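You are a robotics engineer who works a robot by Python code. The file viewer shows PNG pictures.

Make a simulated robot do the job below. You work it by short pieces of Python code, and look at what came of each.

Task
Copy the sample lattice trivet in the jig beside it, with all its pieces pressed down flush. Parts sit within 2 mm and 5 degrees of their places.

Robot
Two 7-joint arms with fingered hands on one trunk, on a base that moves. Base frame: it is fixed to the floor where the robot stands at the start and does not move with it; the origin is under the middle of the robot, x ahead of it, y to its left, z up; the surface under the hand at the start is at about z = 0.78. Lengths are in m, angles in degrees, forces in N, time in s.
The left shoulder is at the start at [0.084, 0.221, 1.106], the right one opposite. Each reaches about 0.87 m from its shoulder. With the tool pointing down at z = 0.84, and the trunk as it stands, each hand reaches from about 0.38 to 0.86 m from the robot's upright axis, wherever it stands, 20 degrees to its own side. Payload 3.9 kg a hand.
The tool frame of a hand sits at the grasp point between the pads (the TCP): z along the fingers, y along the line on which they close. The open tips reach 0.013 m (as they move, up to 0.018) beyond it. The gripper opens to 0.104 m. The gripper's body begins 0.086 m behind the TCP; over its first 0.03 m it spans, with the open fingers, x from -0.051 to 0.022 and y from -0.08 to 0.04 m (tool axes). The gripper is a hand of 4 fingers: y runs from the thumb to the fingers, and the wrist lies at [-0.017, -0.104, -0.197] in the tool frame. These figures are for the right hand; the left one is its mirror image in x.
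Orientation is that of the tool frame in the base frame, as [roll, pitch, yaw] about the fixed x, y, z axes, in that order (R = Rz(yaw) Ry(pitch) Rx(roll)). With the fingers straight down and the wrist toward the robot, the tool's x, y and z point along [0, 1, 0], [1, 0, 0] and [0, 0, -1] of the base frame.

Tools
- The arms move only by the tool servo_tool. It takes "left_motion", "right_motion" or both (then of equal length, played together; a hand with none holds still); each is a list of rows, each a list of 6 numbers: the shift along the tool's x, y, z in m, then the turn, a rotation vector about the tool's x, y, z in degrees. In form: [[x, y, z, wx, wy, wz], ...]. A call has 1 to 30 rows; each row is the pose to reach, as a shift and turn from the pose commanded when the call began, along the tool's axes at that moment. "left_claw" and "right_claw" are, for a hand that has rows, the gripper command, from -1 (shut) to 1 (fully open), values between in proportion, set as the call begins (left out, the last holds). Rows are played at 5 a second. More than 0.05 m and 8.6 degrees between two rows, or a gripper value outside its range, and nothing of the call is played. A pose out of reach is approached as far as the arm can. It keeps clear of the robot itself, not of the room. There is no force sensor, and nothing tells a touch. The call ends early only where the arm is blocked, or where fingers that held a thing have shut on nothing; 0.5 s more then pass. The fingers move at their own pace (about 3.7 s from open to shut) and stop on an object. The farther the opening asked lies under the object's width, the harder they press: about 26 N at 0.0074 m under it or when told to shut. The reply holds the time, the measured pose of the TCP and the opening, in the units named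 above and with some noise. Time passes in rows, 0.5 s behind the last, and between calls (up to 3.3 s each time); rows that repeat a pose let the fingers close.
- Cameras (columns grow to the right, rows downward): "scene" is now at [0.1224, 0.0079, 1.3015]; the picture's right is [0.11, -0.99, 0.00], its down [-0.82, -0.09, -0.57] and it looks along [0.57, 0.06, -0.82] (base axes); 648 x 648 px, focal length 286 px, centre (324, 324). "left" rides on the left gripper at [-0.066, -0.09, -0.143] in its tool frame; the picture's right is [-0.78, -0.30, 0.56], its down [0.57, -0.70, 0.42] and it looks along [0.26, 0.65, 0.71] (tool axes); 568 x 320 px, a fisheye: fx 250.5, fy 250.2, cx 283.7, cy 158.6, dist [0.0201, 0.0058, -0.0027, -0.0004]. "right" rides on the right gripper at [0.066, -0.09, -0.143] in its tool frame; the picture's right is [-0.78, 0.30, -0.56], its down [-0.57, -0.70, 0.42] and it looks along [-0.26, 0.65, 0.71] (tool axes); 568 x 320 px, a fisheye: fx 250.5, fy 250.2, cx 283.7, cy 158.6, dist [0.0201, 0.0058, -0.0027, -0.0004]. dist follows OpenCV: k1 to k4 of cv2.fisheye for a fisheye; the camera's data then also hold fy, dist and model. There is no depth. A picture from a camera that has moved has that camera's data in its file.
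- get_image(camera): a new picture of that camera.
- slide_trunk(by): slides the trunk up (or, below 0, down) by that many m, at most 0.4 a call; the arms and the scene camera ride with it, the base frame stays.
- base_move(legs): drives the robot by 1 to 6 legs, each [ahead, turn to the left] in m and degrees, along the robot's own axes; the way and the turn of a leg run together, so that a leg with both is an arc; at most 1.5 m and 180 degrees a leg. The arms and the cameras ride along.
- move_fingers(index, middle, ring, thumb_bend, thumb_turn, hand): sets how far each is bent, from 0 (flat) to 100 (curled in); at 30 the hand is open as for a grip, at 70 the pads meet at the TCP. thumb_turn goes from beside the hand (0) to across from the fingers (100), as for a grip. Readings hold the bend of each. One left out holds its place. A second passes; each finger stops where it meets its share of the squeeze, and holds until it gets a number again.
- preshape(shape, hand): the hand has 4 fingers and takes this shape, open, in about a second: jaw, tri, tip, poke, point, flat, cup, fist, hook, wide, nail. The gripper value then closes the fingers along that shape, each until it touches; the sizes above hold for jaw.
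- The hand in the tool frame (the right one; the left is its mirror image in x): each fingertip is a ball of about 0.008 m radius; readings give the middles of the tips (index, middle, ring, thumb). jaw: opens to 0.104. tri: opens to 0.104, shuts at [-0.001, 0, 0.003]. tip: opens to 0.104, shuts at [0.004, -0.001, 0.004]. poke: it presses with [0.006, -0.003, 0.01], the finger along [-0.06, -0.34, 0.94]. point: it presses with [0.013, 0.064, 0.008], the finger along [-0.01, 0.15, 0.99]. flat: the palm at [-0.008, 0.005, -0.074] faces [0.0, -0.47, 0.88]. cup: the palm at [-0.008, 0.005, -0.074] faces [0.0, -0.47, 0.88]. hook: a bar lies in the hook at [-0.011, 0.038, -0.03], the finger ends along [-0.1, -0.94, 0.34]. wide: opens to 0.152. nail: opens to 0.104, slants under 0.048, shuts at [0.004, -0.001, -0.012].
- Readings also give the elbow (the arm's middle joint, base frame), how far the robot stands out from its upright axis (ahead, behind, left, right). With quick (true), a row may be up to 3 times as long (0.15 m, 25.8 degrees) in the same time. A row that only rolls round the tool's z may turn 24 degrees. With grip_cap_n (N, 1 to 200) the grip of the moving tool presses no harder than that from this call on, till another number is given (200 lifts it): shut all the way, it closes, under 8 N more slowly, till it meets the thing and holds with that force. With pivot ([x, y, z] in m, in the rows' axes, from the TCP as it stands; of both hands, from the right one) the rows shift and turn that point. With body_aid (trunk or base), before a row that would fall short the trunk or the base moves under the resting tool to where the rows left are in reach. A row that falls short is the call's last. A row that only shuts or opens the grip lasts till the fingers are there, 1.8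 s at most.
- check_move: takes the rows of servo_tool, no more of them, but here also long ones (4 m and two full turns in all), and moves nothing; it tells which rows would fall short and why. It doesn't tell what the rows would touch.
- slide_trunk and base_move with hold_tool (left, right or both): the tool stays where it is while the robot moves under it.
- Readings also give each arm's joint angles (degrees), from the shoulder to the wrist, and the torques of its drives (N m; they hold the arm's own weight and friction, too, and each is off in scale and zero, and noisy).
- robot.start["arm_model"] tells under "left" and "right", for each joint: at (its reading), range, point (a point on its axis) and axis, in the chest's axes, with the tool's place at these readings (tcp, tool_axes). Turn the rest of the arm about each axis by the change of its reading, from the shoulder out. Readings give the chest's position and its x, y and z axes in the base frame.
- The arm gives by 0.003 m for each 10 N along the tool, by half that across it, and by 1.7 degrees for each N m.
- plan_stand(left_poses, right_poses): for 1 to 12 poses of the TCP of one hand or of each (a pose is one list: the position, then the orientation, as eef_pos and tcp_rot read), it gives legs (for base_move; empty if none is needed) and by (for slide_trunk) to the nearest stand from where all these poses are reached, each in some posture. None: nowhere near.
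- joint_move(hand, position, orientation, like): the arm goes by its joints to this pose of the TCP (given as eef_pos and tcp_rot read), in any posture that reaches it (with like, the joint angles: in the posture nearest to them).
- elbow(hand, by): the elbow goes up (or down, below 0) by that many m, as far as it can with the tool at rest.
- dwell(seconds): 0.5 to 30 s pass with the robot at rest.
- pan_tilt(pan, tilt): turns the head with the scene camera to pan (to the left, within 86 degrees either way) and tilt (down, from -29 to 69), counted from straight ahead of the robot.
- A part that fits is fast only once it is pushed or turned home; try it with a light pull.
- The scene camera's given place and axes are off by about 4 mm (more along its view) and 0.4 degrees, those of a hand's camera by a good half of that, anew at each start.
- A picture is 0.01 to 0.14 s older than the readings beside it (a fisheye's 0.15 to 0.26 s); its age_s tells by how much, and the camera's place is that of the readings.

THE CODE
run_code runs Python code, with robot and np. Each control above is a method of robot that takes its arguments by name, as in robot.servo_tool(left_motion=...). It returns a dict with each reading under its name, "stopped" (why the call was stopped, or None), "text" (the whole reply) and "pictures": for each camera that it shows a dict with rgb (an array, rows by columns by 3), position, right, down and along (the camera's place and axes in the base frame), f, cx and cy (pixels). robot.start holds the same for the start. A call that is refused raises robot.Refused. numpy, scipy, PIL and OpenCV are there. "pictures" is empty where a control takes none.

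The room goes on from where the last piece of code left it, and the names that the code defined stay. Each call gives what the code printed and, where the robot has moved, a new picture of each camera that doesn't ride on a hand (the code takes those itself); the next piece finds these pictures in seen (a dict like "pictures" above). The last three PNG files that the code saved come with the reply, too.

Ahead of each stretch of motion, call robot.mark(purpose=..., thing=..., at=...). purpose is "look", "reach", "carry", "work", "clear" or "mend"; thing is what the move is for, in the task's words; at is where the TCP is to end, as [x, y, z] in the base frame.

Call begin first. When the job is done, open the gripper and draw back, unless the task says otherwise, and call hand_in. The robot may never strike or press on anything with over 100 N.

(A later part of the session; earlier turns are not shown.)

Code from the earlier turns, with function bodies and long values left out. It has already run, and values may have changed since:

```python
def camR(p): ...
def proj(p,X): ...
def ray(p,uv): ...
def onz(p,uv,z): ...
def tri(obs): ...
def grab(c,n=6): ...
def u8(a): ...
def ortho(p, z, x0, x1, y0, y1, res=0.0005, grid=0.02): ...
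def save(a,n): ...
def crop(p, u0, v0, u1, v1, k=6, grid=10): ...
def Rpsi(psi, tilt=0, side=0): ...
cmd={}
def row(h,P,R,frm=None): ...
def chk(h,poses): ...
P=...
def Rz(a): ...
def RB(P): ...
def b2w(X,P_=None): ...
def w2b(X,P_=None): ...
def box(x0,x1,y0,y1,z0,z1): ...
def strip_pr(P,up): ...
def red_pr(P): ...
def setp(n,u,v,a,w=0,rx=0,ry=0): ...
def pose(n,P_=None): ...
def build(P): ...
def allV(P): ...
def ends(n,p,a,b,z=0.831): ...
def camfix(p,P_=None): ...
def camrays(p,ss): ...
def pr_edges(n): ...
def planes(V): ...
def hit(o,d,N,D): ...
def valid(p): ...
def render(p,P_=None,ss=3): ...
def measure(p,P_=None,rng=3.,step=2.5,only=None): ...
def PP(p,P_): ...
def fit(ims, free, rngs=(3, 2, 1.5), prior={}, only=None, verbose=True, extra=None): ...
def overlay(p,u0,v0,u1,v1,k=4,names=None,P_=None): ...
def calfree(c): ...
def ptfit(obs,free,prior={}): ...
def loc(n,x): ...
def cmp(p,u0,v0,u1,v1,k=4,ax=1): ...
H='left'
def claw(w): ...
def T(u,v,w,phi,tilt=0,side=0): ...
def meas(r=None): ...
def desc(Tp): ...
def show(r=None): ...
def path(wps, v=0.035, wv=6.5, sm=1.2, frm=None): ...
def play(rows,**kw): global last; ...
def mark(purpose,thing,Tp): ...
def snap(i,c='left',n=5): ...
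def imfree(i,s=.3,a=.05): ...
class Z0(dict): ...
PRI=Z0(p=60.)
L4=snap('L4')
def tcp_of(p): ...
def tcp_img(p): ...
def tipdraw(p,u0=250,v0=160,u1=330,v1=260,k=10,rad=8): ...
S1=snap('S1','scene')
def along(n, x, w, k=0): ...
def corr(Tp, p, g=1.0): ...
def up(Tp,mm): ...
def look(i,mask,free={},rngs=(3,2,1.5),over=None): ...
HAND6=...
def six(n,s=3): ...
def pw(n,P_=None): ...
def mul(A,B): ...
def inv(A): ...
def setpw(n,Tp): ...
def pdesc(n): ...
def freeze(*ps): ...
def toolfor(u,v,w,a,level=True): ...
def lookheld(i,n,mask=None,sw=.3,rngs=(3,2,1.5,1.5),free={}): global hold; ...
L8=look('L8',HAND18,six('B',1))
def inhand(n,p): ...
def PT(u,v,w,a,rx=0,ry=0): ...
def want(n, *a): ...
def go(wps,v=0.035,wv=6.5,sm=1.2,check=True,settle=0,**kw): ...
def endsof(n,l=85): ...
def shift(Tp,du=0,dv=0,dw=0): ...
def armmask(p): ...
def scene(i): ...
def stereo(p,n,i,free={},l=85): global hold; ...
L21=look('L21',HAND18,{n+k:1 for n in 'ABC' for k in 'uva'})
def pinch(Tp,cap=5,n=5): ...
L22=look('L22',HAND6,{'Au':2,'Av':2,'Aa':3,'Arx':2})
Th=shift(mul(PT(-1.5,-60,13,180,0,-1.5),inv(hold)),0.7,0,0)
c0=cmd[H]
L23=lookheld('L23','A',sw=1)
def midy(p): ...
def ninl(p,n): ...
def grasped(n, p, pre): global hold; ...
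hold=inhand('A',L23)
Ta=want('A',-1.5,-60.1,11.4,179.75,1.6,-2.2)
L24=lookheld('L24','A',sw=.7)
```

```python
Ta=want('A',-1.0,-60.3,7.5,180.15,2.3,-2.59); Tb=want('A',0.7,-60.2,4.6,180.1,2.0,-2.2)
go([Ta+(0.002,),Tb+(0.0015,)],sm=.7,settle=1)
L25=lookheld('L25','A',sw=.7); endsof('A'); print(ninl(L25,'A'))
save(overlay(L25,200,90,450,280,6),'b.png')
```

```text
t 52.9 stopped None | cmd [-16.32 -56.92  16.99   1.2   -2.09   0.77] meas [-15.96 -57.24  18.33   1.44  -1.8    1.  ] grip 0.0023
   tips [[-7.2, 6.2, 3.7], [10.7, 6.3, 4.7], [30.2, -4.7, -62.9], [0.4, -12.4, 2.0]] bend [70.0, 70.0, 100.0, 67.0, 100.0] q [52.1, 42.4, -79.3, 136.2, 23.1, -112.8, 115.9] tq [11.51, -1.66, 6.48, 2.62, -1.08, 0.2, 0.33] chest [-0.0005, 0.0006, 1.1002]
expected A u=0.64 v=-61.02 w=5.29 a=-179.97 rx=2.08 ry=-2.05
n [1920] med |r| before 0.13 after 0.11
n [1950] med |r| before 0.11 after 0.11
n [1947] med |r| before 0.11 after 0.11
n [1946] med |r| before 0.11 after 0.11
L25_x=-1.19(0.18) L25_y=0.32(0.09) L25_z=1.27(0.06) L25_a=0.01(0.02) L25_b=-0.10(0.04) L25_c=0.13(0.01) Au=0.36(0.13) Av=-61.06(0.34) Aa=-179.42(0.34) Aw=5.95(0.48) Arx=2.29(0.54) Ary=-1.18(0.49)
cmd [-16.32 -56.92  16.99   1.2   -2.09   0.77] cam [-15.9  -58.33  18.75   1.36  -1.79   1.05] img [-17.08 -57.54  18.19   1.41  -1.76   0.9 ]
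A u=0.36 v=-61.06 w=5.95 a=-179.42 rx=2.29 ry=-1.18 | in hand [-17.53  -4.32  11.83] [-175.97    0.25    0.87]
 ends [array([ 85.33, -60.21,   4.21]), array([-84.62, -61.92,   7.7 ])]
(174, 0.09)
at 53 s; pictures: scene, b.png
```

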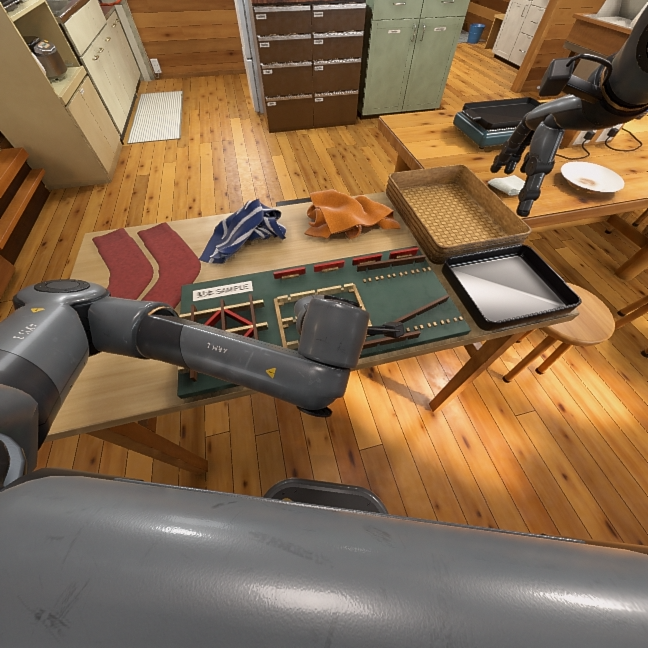

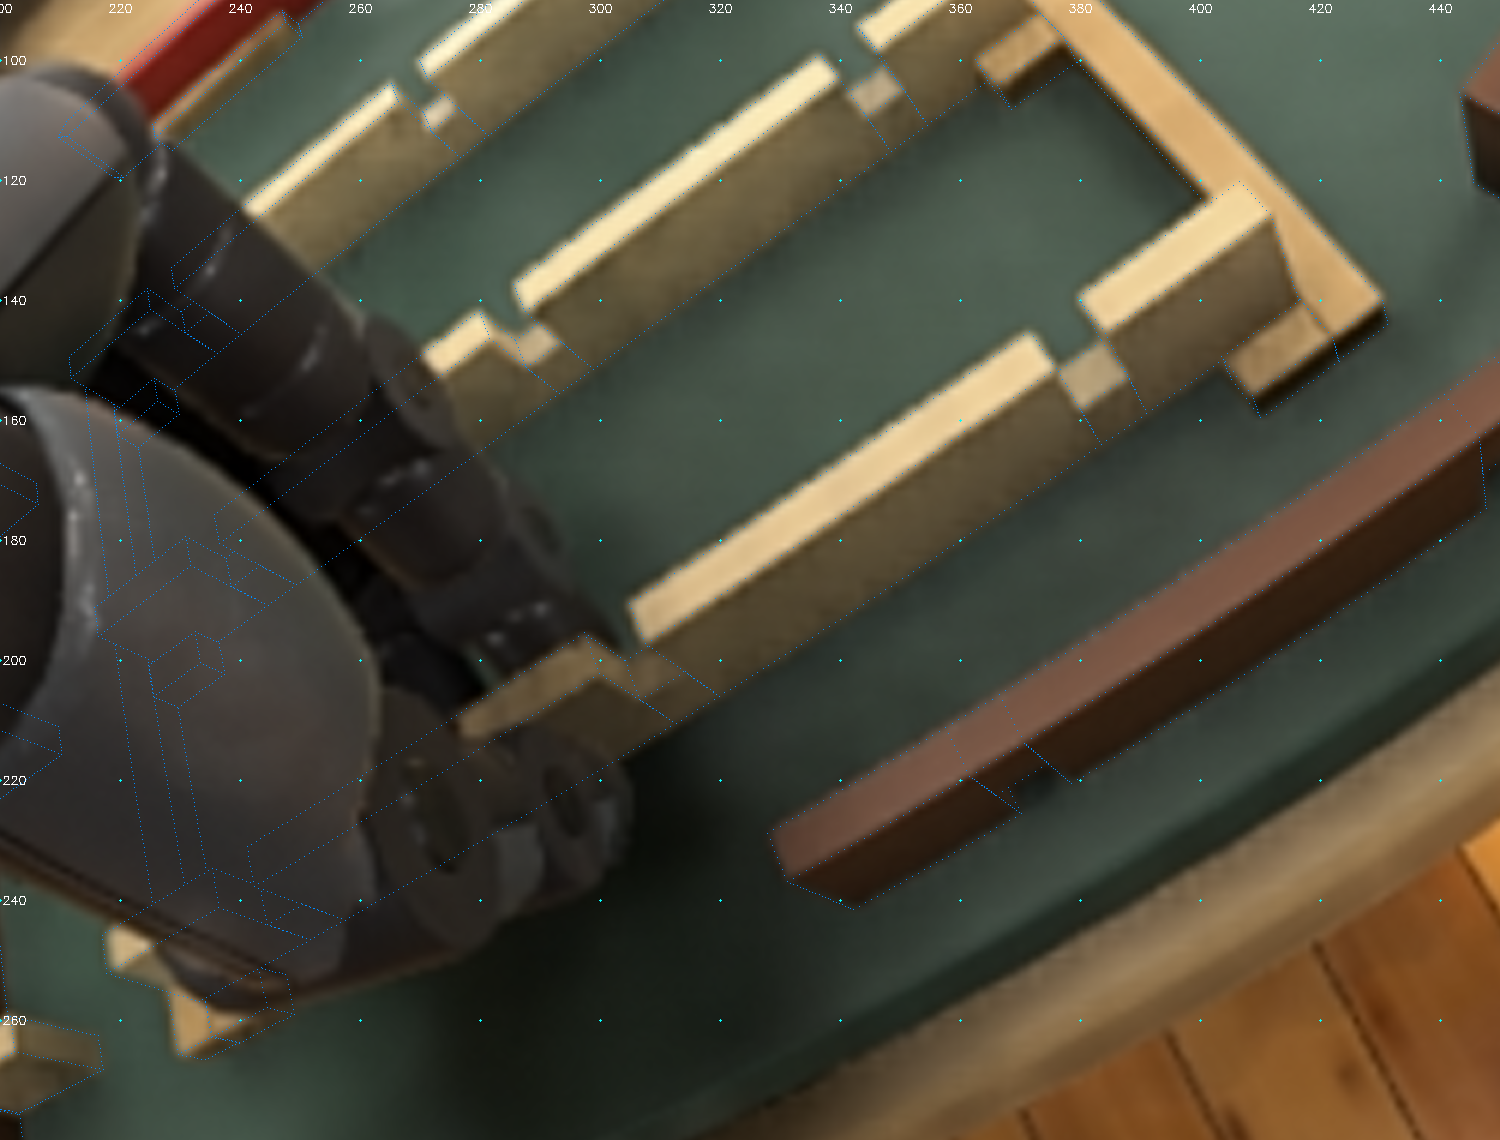

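```python
go([shift(cmd[H],-0.15,1.15,-0.4)+(0.0012,)],sm=.5,settle=2)
L26=lookheld('L26','A',sw=.7); endsof('A'); print(ninl(L26,'A'))
save(overlay(L26,200,90,450,280,6),'b.png')
```

```text
t 54.0 stopped None | cmd [-16.47 -55.77  16.59   1.2   -2.09   0.77] meas [-16.8  -56.07  17.53   1.34  -1.8    0.9 ] grip 0.0023
   tips [[-7.2, 6.2, 3.7], [10.7, 6.3, 4.7], [30.2, -4.7, -62.9], [0.4, -12.4, 2.0]] bend [70.0, 70.0, 100.0, 67.0, 100.0] q [51.9, 42.8, -79.3, 136.2, 22.9, -112.4, 115.8] tq [11.74, -0.72, 6.27, 1.97, -0.95, -0.43, 0.16] chest [-0.0004, 0.0003, 1.1002]
expected A u=-0.19 v=-59.89 w=4.79 a=-179.47 rx=2.30 ry=-1.12
n [1964] med |r| before 0.14 after 0.12
n [1962] med |r| before 0.12 after 0.12
n [1956] med |r| before 0.12 after 0.12
n [1956] med |r| before 0.12 after 0.12
L26_x=-1.03(0.17) L26_y=-0.63(0.09) L26_z=0.88(0.06) L26_a=0.01(0.02) L26_b=-0.05(0.04) L26_c=0.00(0.01) Au=0.28(0.13) Av=-60.20(0.32) Aa=-179.67(0.32) Aw=5.21(0.46) Arx=2.79(0.47) Ary=-0.38(0.48)
cmd [-16.47 -55.77  16.59   1.2   -2.09   0.77] cam [-17.04 -57.59  16.84   1.39  -1.79   0.88] img [-17.63 -56.35  17.     1.37  -1.75   0.85]
A u=0.28 v=-60.20 w=5.21 a=-179.67 rx=2.79 ry=-0.38 | in hand [-17.98  -4.64  11.39] [-175.48   -0.5     1.05]
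 ends [array([ 85.27, -59.71,   4.64]), array([-84.72, -60.7 ,   5.77])]
(182, 0.09)
at 54 s; pictures: scene, b.png
```

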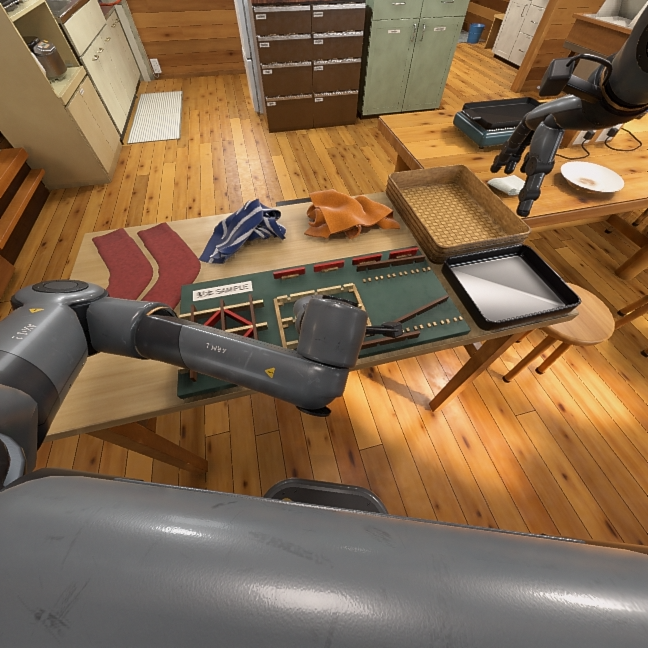

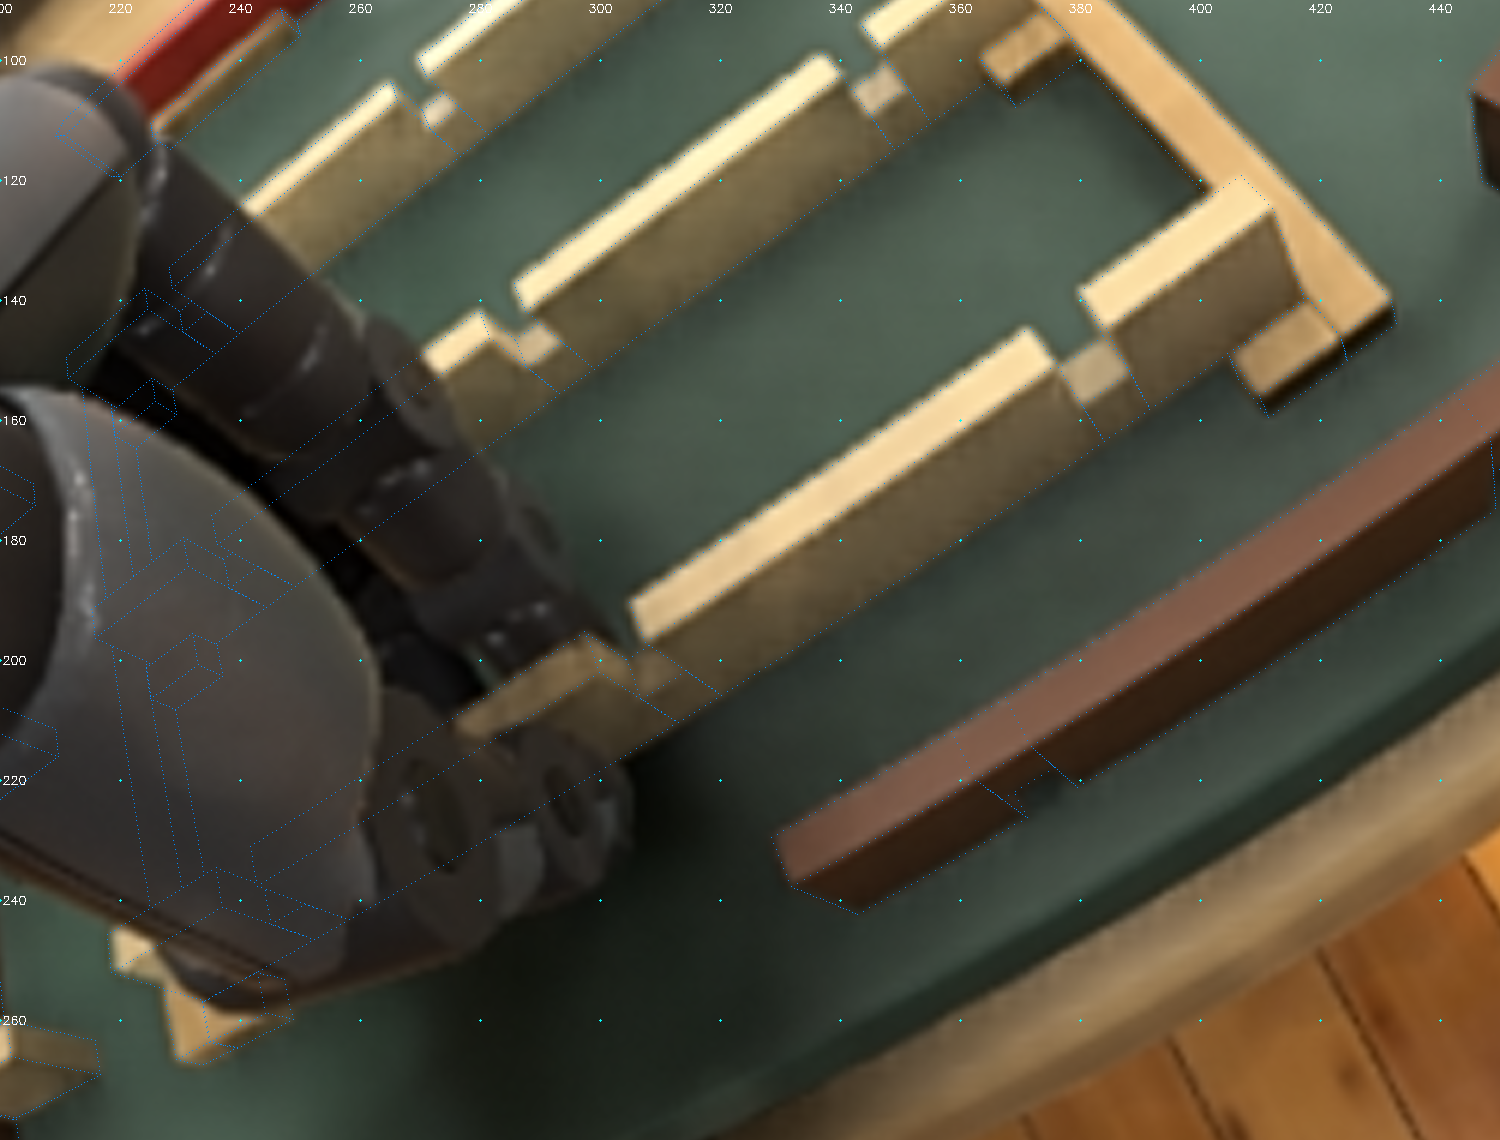

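```python
def zoomat(p,X,r=18,k=14,ov=False):
    uv=np.round(proj(camfix(p),b2w(X))).astype(int); a=(uv[0]-r,uv[1]-r,uv[0]+r,uv[1]+r,k)
    return overlay(p,*a) if ov else crop(p,*a,grid=0)
save(np.vstack([np.hstack([zoomat(p,(76,-63,6),ov=ov) for p in (L24,L25,L26)]) for ov in (0,1)]),'a.png')
for p in (L24,L25,L26):
    for w0,ry0 in ((1.5,1.2),(-1.5,-1.2)):
        keep=dict(P); ov=p.pop('over'); P.update(ov)
        # slide along the line of sight, then refit
        o=w2b(camfix(p)['position']); R_,t_=pose('A'); e=[t_+R_@np.array([s*85,0,0]) for s in (-1,1)]
        e[0]=e[0]+(o-e[0])*w0/(o-e[0])[2]; d=e[1]-e[0]; m=(e[0]+e[1])/2
        setp('A',m[0],m[1],np.degrees(np.arctan2(d[1],d[0])),m[2],P['Arx'],-np.degrees(np.arcsin(d[2]/170)))
        fit([p],six('A',10),rngs=(1.5,)*6,verbose=False); print(p['id'],pdesc('A'),end=''); endsof('A')
        P.update(keep); p['over']=ov
```

```text
L24 A u=-1.19 v=-60.30 w=11.53 a=-179.51 rx=2.50 ry=-2.90 ends [array([ 83.7 , -59.58,   7.24]), array([-86.08, -61.02,  15.82])]
L24 A u=-1.19 v=-60.31 w=11.54 a=-179.50 rx=2.51 ry=-2.91 ends [array([ 83.7 , -59.57,   7.22]), array([-86.08, -61.05,  15.86])]
L25 A u=0.45 v=-61.02 w=5.88 a=-179.95 rx=2.31 ry=-0.37 ends [array([ 85.45, -60.95,   5.33]), array([-84.55, -61.09,   6.43])]
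L25 A u=0.46 v=-61.00 w=5.84 a=-179.96 rx=2.31 ry=-0.35 ends [array([ 85.46, -60.94,   5.32]), array([-84.54, -61.05,   6.36])]
L26 A u=0.38 v=-60.04 w=4.96 a=-180.19 rx=2.74 ry=0.44 ends [array([ 85.38, -60.32,   5.61]), array([-84.62, -59.76,   4.31])]
L26 A u=0.38 v=-60.03 w=4.95 a=-180.19 rx=2.75 ry=0.44 ends [array([ 85.38, -60.31,   5.6 ]), array([-84.62, -59.75,   4.29])]
at 54 s; pictures: a.png
```

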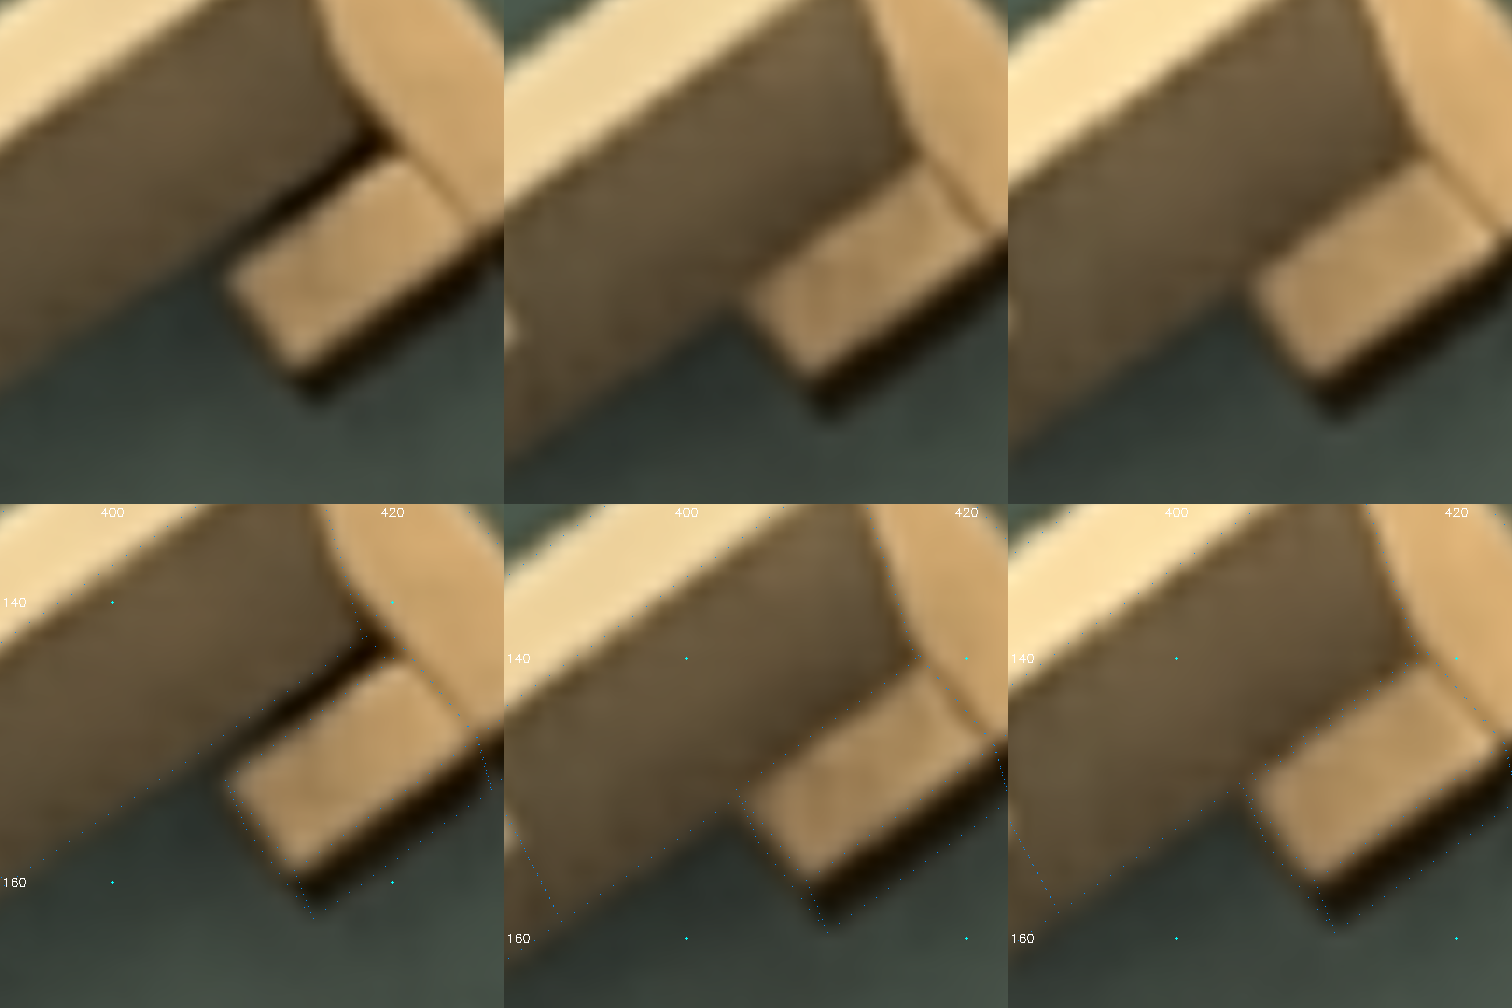

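```python
def lookheld(i,n,mask=None,free={},l=85):
    global hold
    p=snap(i); p['mask']=[mask or HAND6]
    setpw(n,mul(tcp_of(p),hold)); p['skip']=(n,)
    fit([p],imfree(i,1.5,.2),rngs=(3,2),prior=PRI,verbose=False); del p['skip']
    setpw(n,mul(tcp_img(p),hold)); print('expected',pdesc(n))
    fit([p],{**imfree(i,1.5,.2),**six(n,1.5)},rngs=(3,2),prior=PRI,verbose=False)
    fit([p],{**imfree(i,1.5,.2),**six(n,6),**free},rngs=(1.5,)*4,prior=PRI,verbose=False)
    print('cmd',desc(cmd[H]),'img',desc(tcp_img(p)),'err',(desc(tcp_img(p))-desc(cmd[H])).round(2),{k:round(P[k],2) for k in free})
    hold=inhand(n,p); endsof(n,l); print('inliers',ninl(p,n)); freeze(p)
    return p
setp('A',0.38,-60.04,179.81,4.96,2.74,0.44); hold=inhand('A',L26); freeze(L26)
Ta=want('A',0.2,-59.65,4.96,180.15,2.5,0.2); Tb=want('A',0.2,-59.7,-0.2,180.1,2.2,-0.2)
go([Ta+(0.0005,),Tb+(0.0016,)],sm=.5,settle=1)
L27=lookheld('L27','A')
save(overlay(L27,200,90,450,280,6),'b.png')
```

```text
A u=0.38 v=-60.04 w=4.96 a=179.81 rx=2.74 ry=0.44 | in hand [-18.1   -4.48  11.64] [-175.53   -1.33    1.55]
t 55.5 stopped None | cmd [-16.54 -55.62  11.66   1.46  -2.64   1.4 ] meas [-16.32 -55.08  14.33   1.39  -2.8    1.5 ] grip 0.0016
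   tips [[-7.2, 6.2, 3.7], [10.7, 6.3, 4.7], [30.2, -4.7, -62.9], [-0.9, -12.0, 3.4]] bend [70.0, 70.0, 100.0, 68.0, 100.0] q [52.1, 42.1, -80.5, 135.4, 21.7, -113.0, 115.9] tq [10.09, -1.45, 4.92, 1.73, -0.55, -0.17, 0.1] chest [-0.0005, 0.0004, 1.1002]
expected A u=0.44 v=-58.86 w=1.53 a=179.85 rx=2.00 ry=0.09
cmd [-16.54 -55.62  11.66   1.46  -2.64   1.4 ] img [-17.5  -55.33  13.7    1.4   -2.5    1.16] err [-0.96  0.29  2.04 -0.06  0.14 -0.24] {}
A u=-0.18 v=-58.63 w=2.93 a=179.31 rx=-0.97 ry=-2.35 | in hand [-17.45  -4.19  10.24] [-178.51    1.09    2.19]
 ends [array([ 84.75, -59.65,  -0.55]), array([-85.1 , -57.61,   6.42])]
inliers (166, 0.08)
at 55 s; pictures: scene, b.png
```

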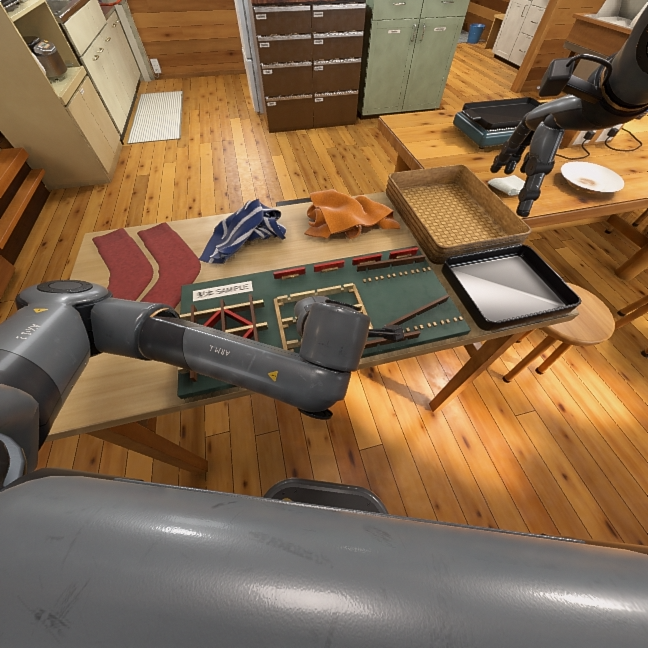

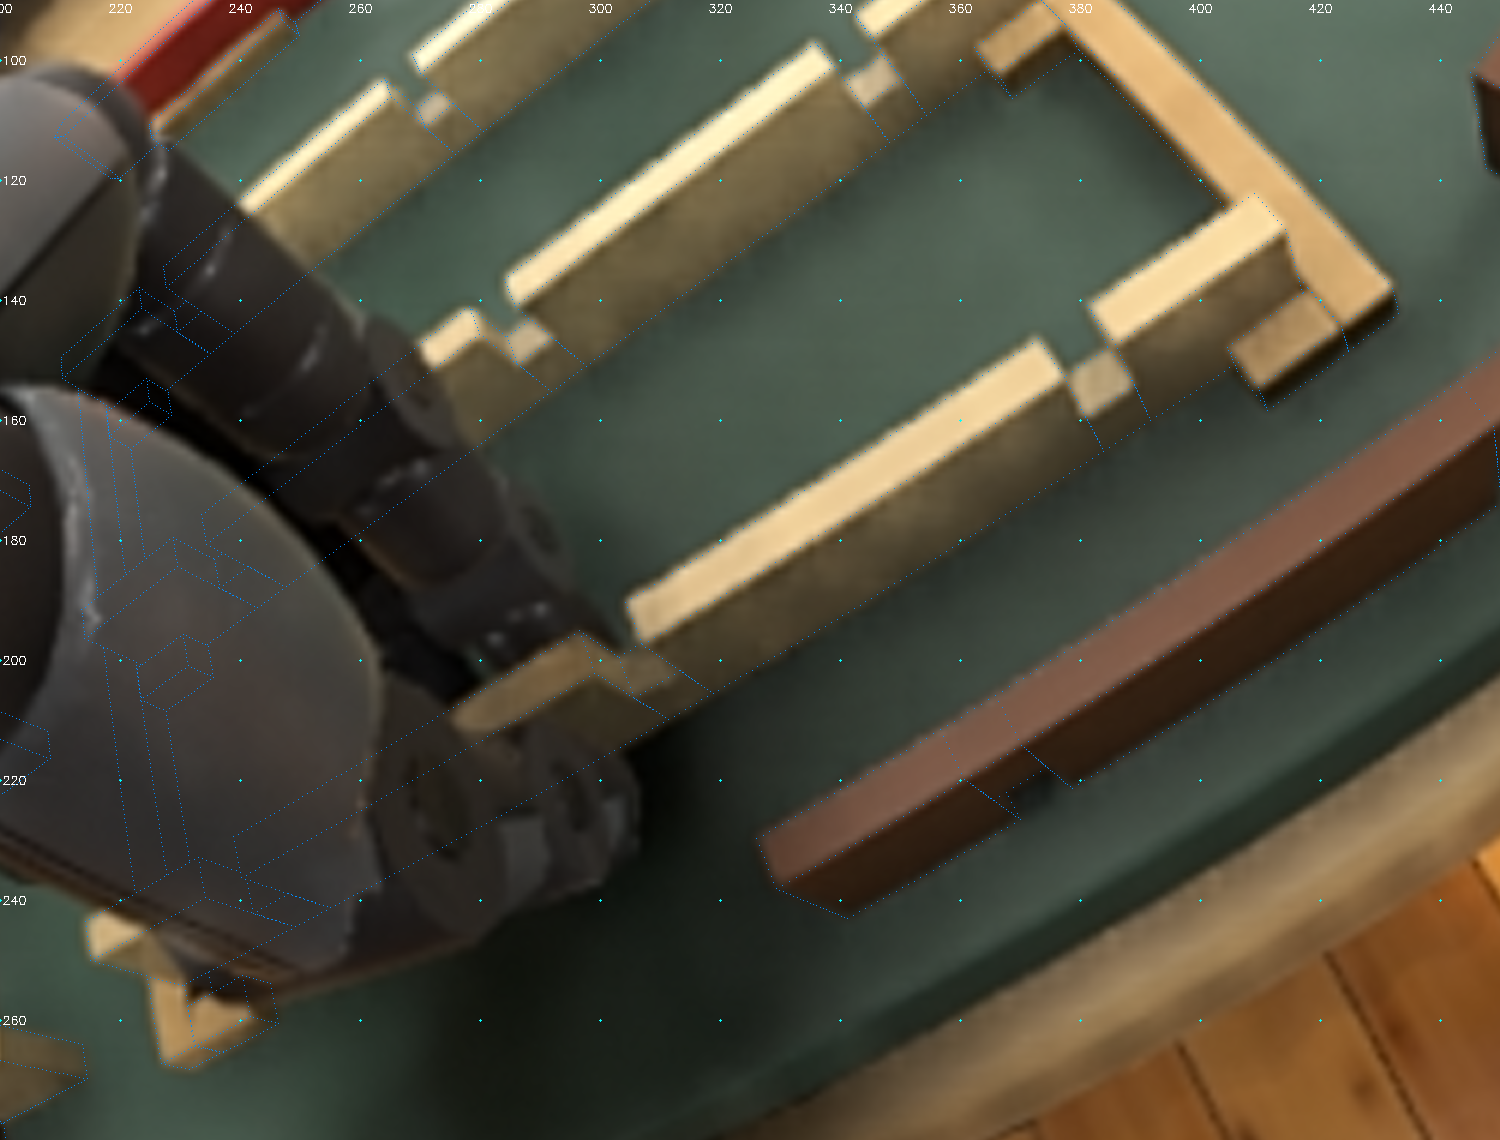

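```python
go([shift(cmd[H],0.2,-0.3,1.1)+(0.0012,),shift(cmd[H],0.3,-1.2,1.0)+(0.0005,)],sm=.5,settle=1)
L28=lookheld('L28','A')
save(overlay(L28,200,90,450,280,6),'b.png')
```

```text
t 56.7 stopped None | cmd [-16.24 -56.82  12.66   1.46  -2.64   1.4 ] meas [-16.39 -55.27  14.53   1.39  -2.8    1.5 ] grip 0.0015
   tips [[-7.2, 6.2, 3.7], [10.7, 6.3, 4.7], [30.2, -4.7, -62.9], [-0.9, -12.0, 3.4]] bend [70.0, 70.0, 100.0, 68.0, 100.0] q [52.1, 42.1, -80.5, 135.4, 21.7, -113.1, 115.9] tq [10.45, -1.55, 5.15, 1.72, -0.59, -0.09, 0.15] chest [-0.0004, 0.0003, 1.1002]
expected A u=-0.41 v=-58.83 w=3.05 a=179.35 rx=-1.24 ry=-2.78
cmd [-16.24 -56.82  12.66   1.46  -2.64   1.4 ] img [-17.65 -55.58  13.96   1.4   -2.79   1.58] err [-1.41  1.24  1.3  -0.06 -0.15  0.18] {}
A u=-0.17 v=-58.71 w=2.93 a=179.24 rx=-1.95 ry=-2.14 | in hand [-17.7   -4.09  10.37] [-179.22    0.45    2.27]
 ends [array([ 84.77, -59.84,  -0.24]), array([-85.1 , -57.57,   6.09])]
inliers (165, 0.08)
at 57 s; pictures: scene, b.png
```

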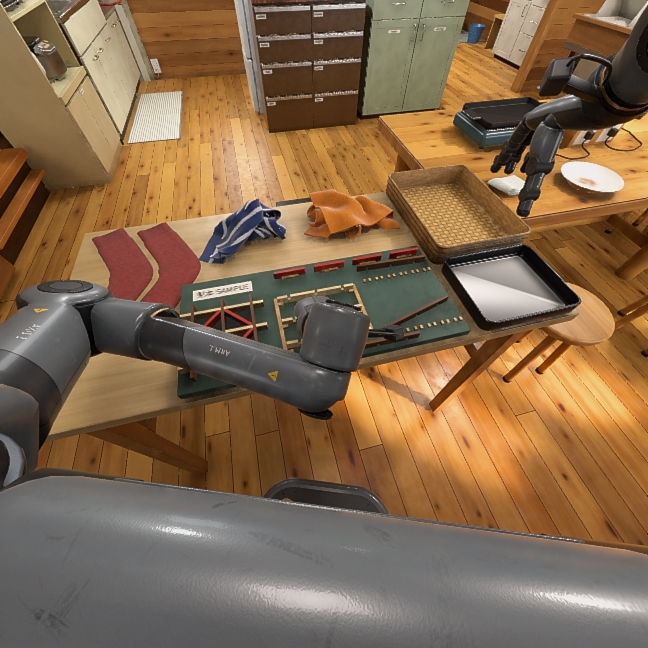

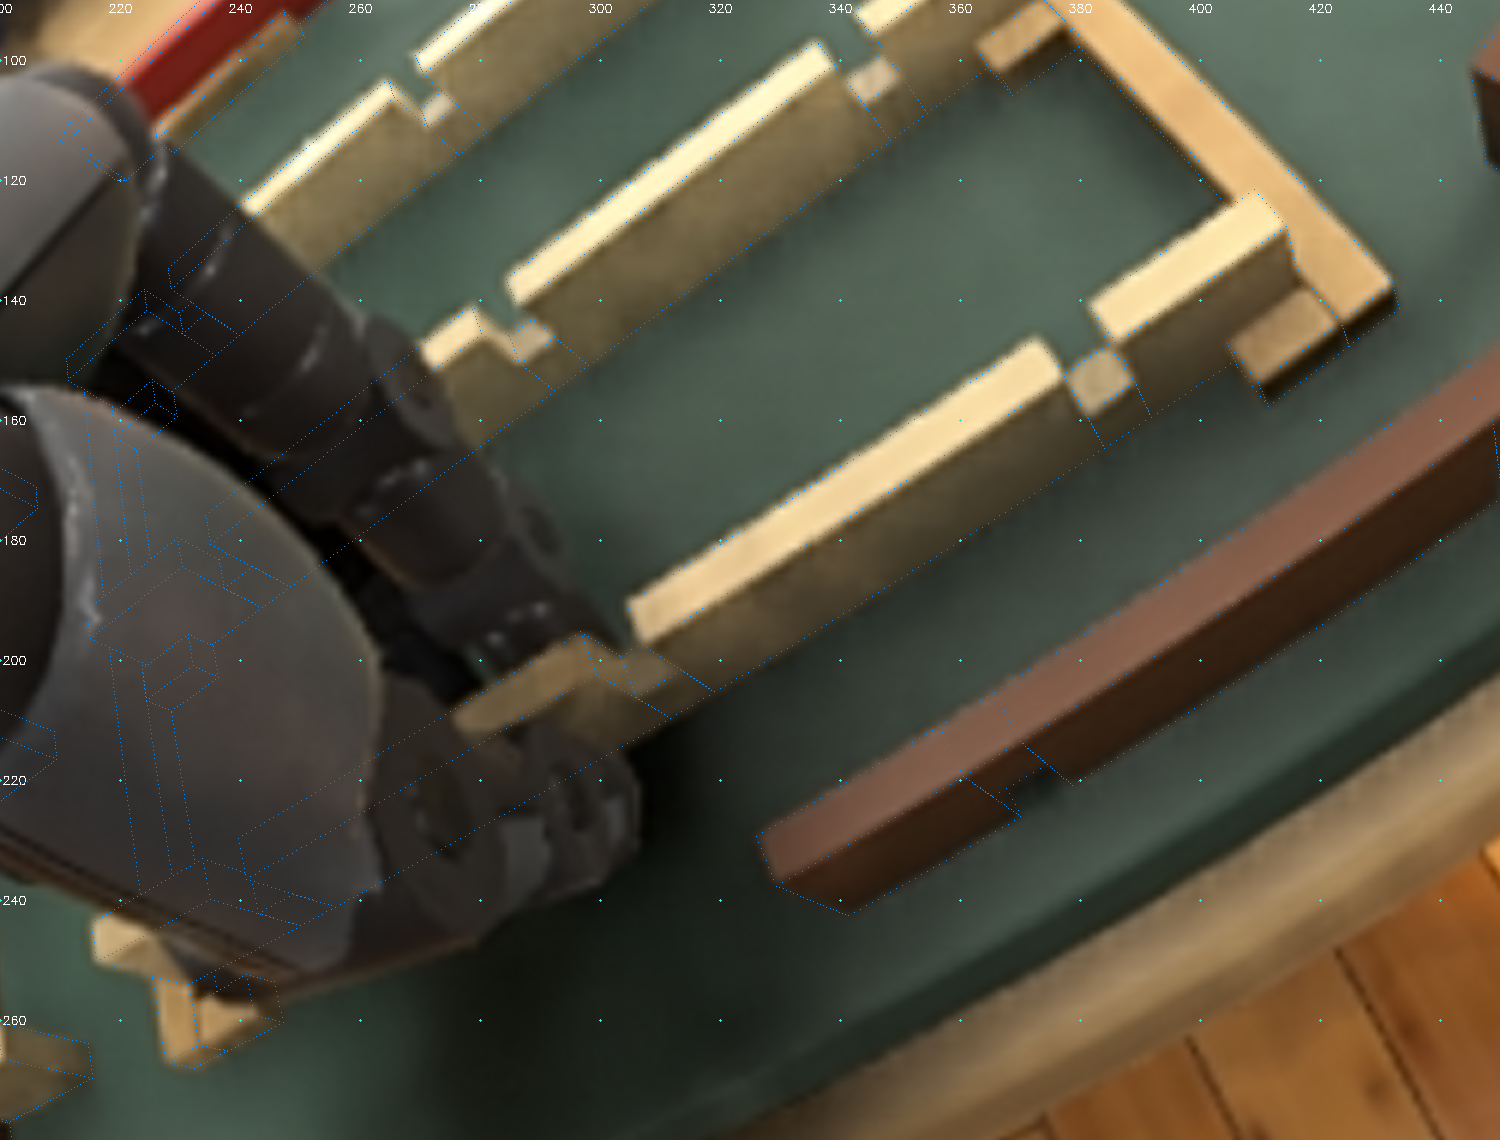

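```python
go([shift(cmd[H],0.1,-0.45,1.1)+(0.0012,)],sm=.5,settle=2)
L29=lookheld('L29','A')
save(overlay(L29,200,90,450,280,6),'b.png')
```

```text
t 57.6 stopped None | cmd [-16.14 -57.27  13.76   1.46  -2.64   1.4 ] meas [-16.71 -56.96  15.53   1.39  -2.6    1.6 ] grip 0.0016
   tips [[-7.2, 6.2, 3.7], [10.7, 6.3, 4.7], [30.2, -4.7, -62.9], [-0.9, -12.0, 3.4]] bend [70.0, 70.0, 100.0, 67.0, 100.0] q [52.2, 41.8, -80.4, 135.4, 21.9, -113.3, 115.9] tq [10.81, -1.41, 6.18, 2.1, -0.86, -0.11, 0.21] chest [-0.0004, 0.0004, 1.1002]
expected A u=0.40 v=-59.74 w=3.14 a=179.22 rx=-1.84 ry=-2.17
cmd [-16.14 -57.27  13.76   1.46  -2.64   1.4 ] img [-17.11 -56.57  14.17   1.39  -2.68   1.61] err [-0.97  0.7   0.41 -0.07 -0.04  0.21] {}
A u=0.23 v=-59.62 w=2.92 a=179.83 rx=-0.93 ry=-2.20 | in hand [-17.56  -3.98  10.59] [-178.29    0.52    1.66]
 ends [array([ 85.16, -59.87,  -0.34]), array([-84.71, -59.37,   6.19])]
inliers (172, 0.09)
at 58 s; pictures: scene, b.png
```

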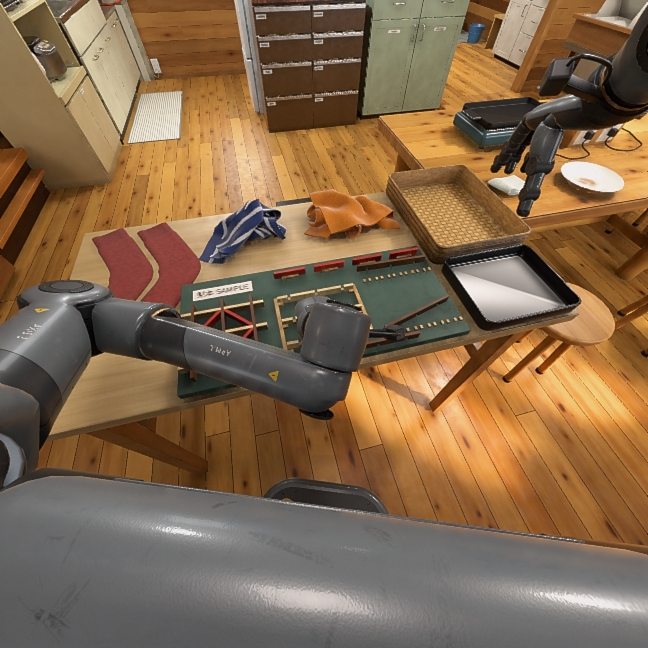

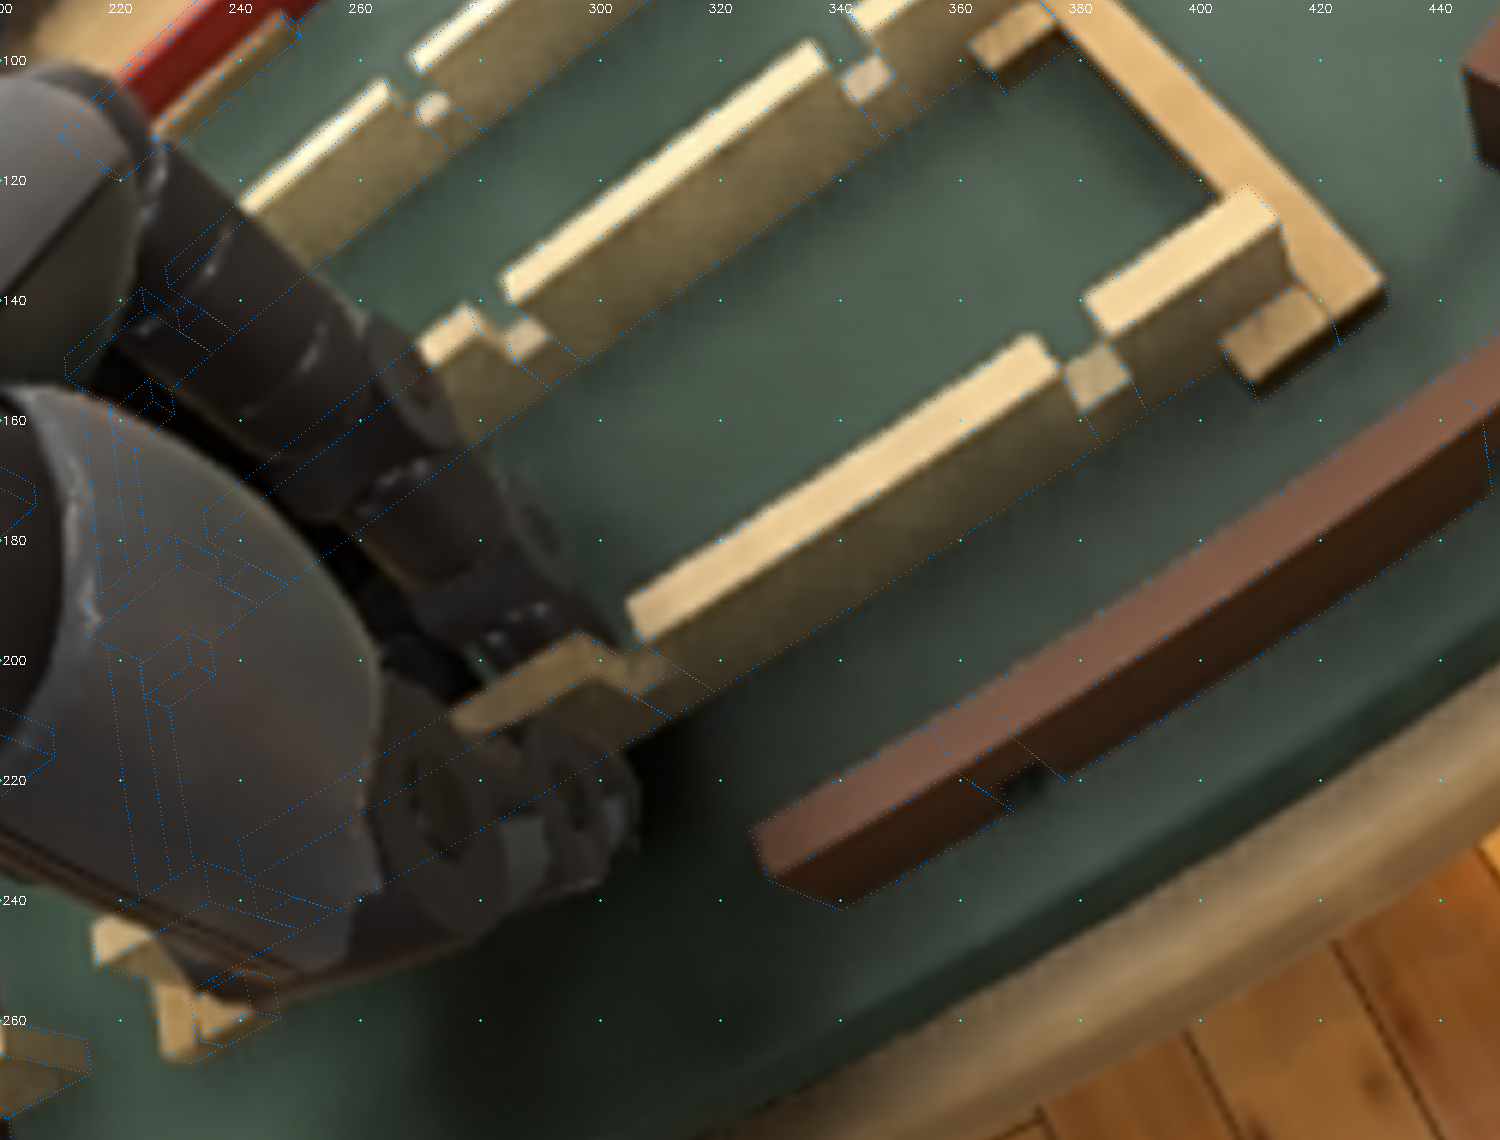

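```python
Ta=want('A',0.3,-60.05,2.8,180.0,-0.93,-2.1); Tb=want('A',0.4,-60.1,0.4,180.0,-0.93,-0.5)
go([Ta+(0.0005,),Tb+(0.0012,)],sm=.5,settle=1)
L30=lookheld('L30','A')
save(overlay(L30,200,90,450,280,6),'b.png')
```

```text
t 58.9 stopped None | cmd [-16.29 -57.81  10.75   1.71  -2.59  -0.31] meas [-16.87 -57.97  14.23   1.88  -2.7   -0.2 ] grip 0.0007
   tips [[-7.2, 6.2, 3.7], [10.5, 7.7, 4.9], [30.2, -4.7, -62.9], [-0.1, -11.7, 2.9]] bend [70.0, 69.0, 100.0, 68.0, 100.0] q [51.2, 42.7, -80.6, 136.2, 20.3, -112.1, 117.1] tq [9.92, -2.23, 5.52, 2.51, -0.41, 0.02, 0.16] chest [-0.0003, 0.0004, 1.1003]
expected A u=0.25 v=-60.62 w=1.87 a=-179.76 rx=-0.88 ry=-0.36
cmd [-16.29 -57.81  10.75   1.71  -2.59  -0.31] img [-17.47 -57.7   12.56   1.88  -2.58  -0.23] err [-1.18  0.11  1.81  0.17  0.01  0.08] {}
A u=0.01 v=-60.04 w=1.50 a=-179.73 rx=-0.85 ry=-1.46 | in hand [-17.34  -3.41  10.99] [-178.26    1.62    1.67]
 ends [array([ 84.98, -59.64,  -0.66]), array([-84.96, -60.45,   3.67])]
inliers (161, 0.08)
at 59 s; pictures: scene, b.png
```

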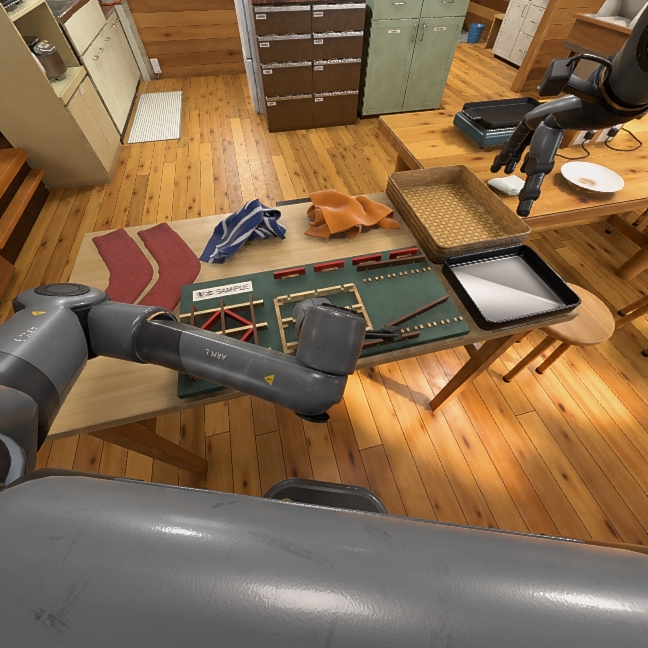

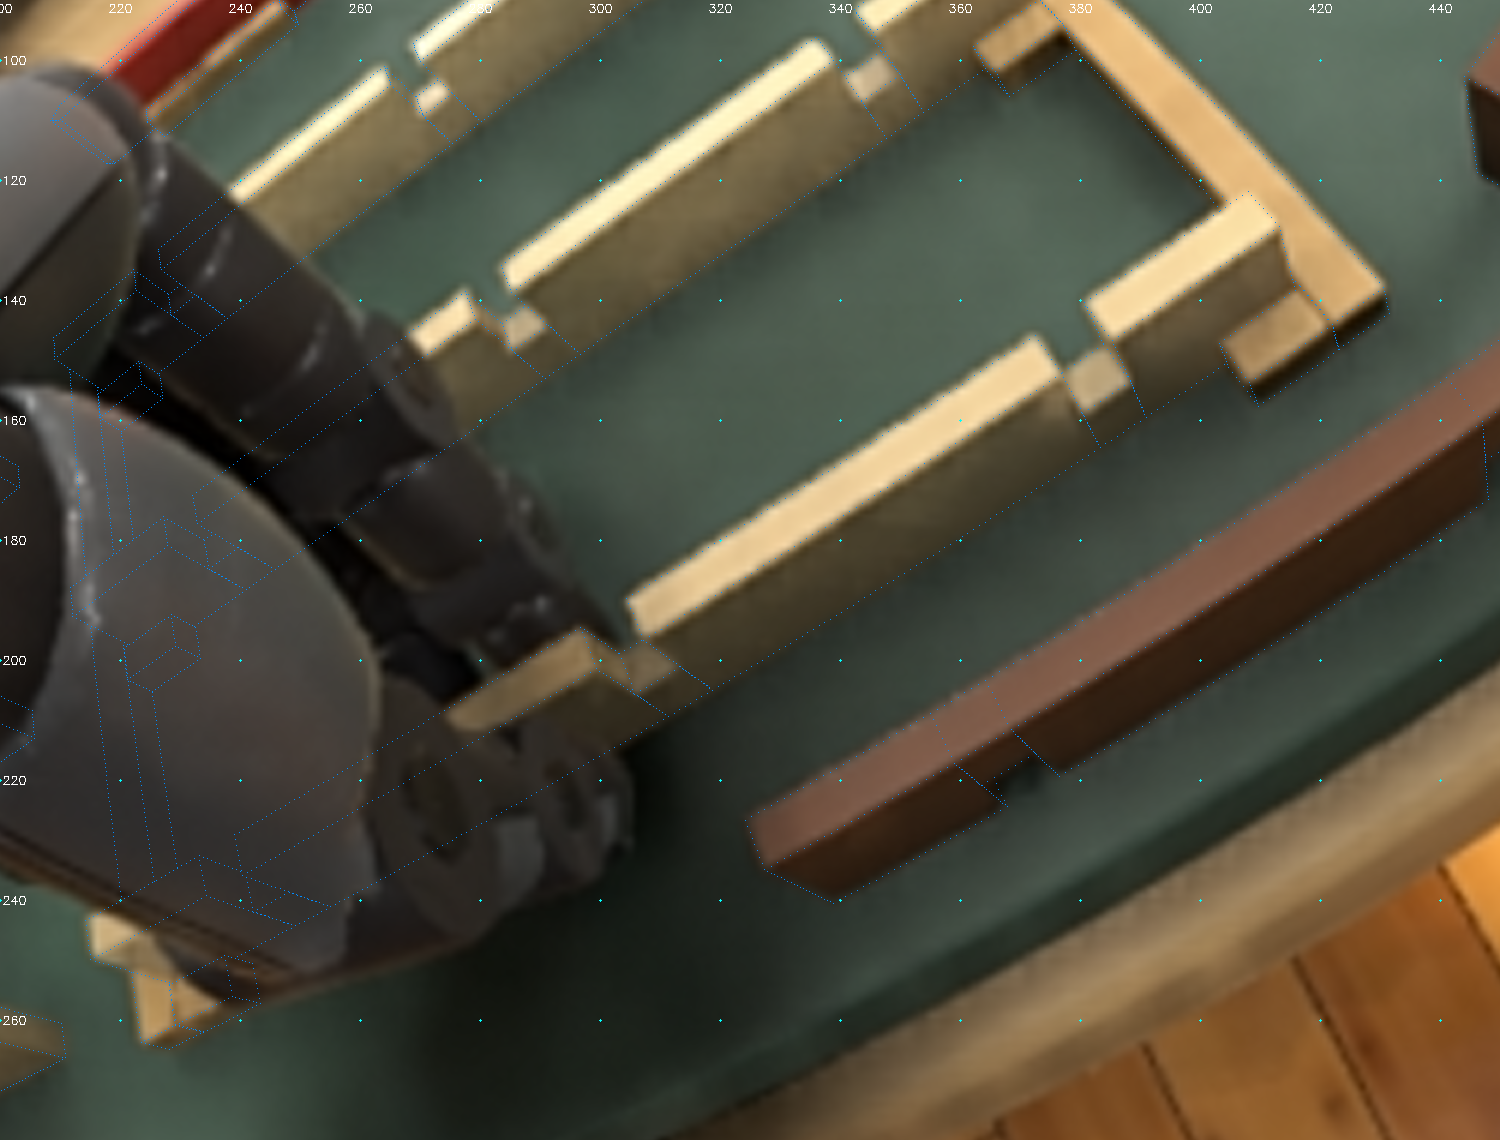

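```python
def onx(p,uv,x,Tt):
    q=camfix(p); d=Tt[1].T@ray(q,uv); o=Tt[1].T@(q['position']-Tt[0]); return ((o+d*(x/1000-o[0])/d[0])*1000).round(1)
def bright(p,g=.55): return dict(rgb=255*(p['rgb']/255)**g)
save(crop(bright(L8),215,100,320,260,8),'a.png')
save(crop(bright(S1),250,262,325,320,16,5),'b.png')
Rr=snap('R1','right'); save(crop(bright(Rr,.7),0,100,200,320,4),'c.png')
Tt=tcp_img(L4)
for nm,uv,xs in [('idx ball',(295.9,306),(-8,)),('idx dip',(300.7,304),(-8,-10)),('bump',(305,296),(-10,11.5)),('bump2',(308.7,287),(11.5,30)),('mid ball',(294.1,298.2),(11.5,)),('th j1',(273,299),(-9,)),('th j2',(265,294),(-10,))]:
    print(nm,[onx(S1,uv,x,Tt) for x in xs])
Tt=tcp_img(L8)
for nm,uv,xs in [('dip disc',(286,166),(-14,-16,-18)),('pip disc',(266,141),(-16,-18,-20)),('th disc1',(297,231),(-6,-8,-10)),('th disc2',(274,231),(-8,-10,-12))]:
    print(nm,[onx(L8,uv,x,Tt) for x in xs])
```

```text
idx ball [array([-8. , 16.6,  3.1])]
idx dip [array([-8. , 26.2, -0.3]), array([-10. ,  26. ,  -2.8])]
bump [array([-10. ,  35.4, -23.9]), array([11.5, 38.4,  1.8])]
bump2 [array([ 11.5,  46.8, -22.4]), array([30. , 49.7, -1.6])]
mid ball [array([11.5, 16.5,  2.6])]
th j1 [array([ -9. , -23.1, -30.1])]
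th j2 [array([-10. , -34.7, -48.1])]
dip disc [array([-14. ,  30.3,  -2. ]), array([-16. ,  25.7,  -7.4]), array([-18. ,  21.1, -12.7])]
pip disc [array([-16. ,  41.1, -25.3]), array([-18. ,  35.9, -29.9]), array([-20. ,  30.8, -34.6])]
th disc1 [array([ -6. , -24.5,  -8.5]), array([ -8. , -26.6, -12.9]), array([-10. , -28.8, -17.3])]
th disc2 [array([ -8. , -32.9, -39.9]), array([-10. , -34.9, -43.4]), array([-12. , -36.8, -46.9])]
at 59 s; pictures: a.png, b.png, c.png
```

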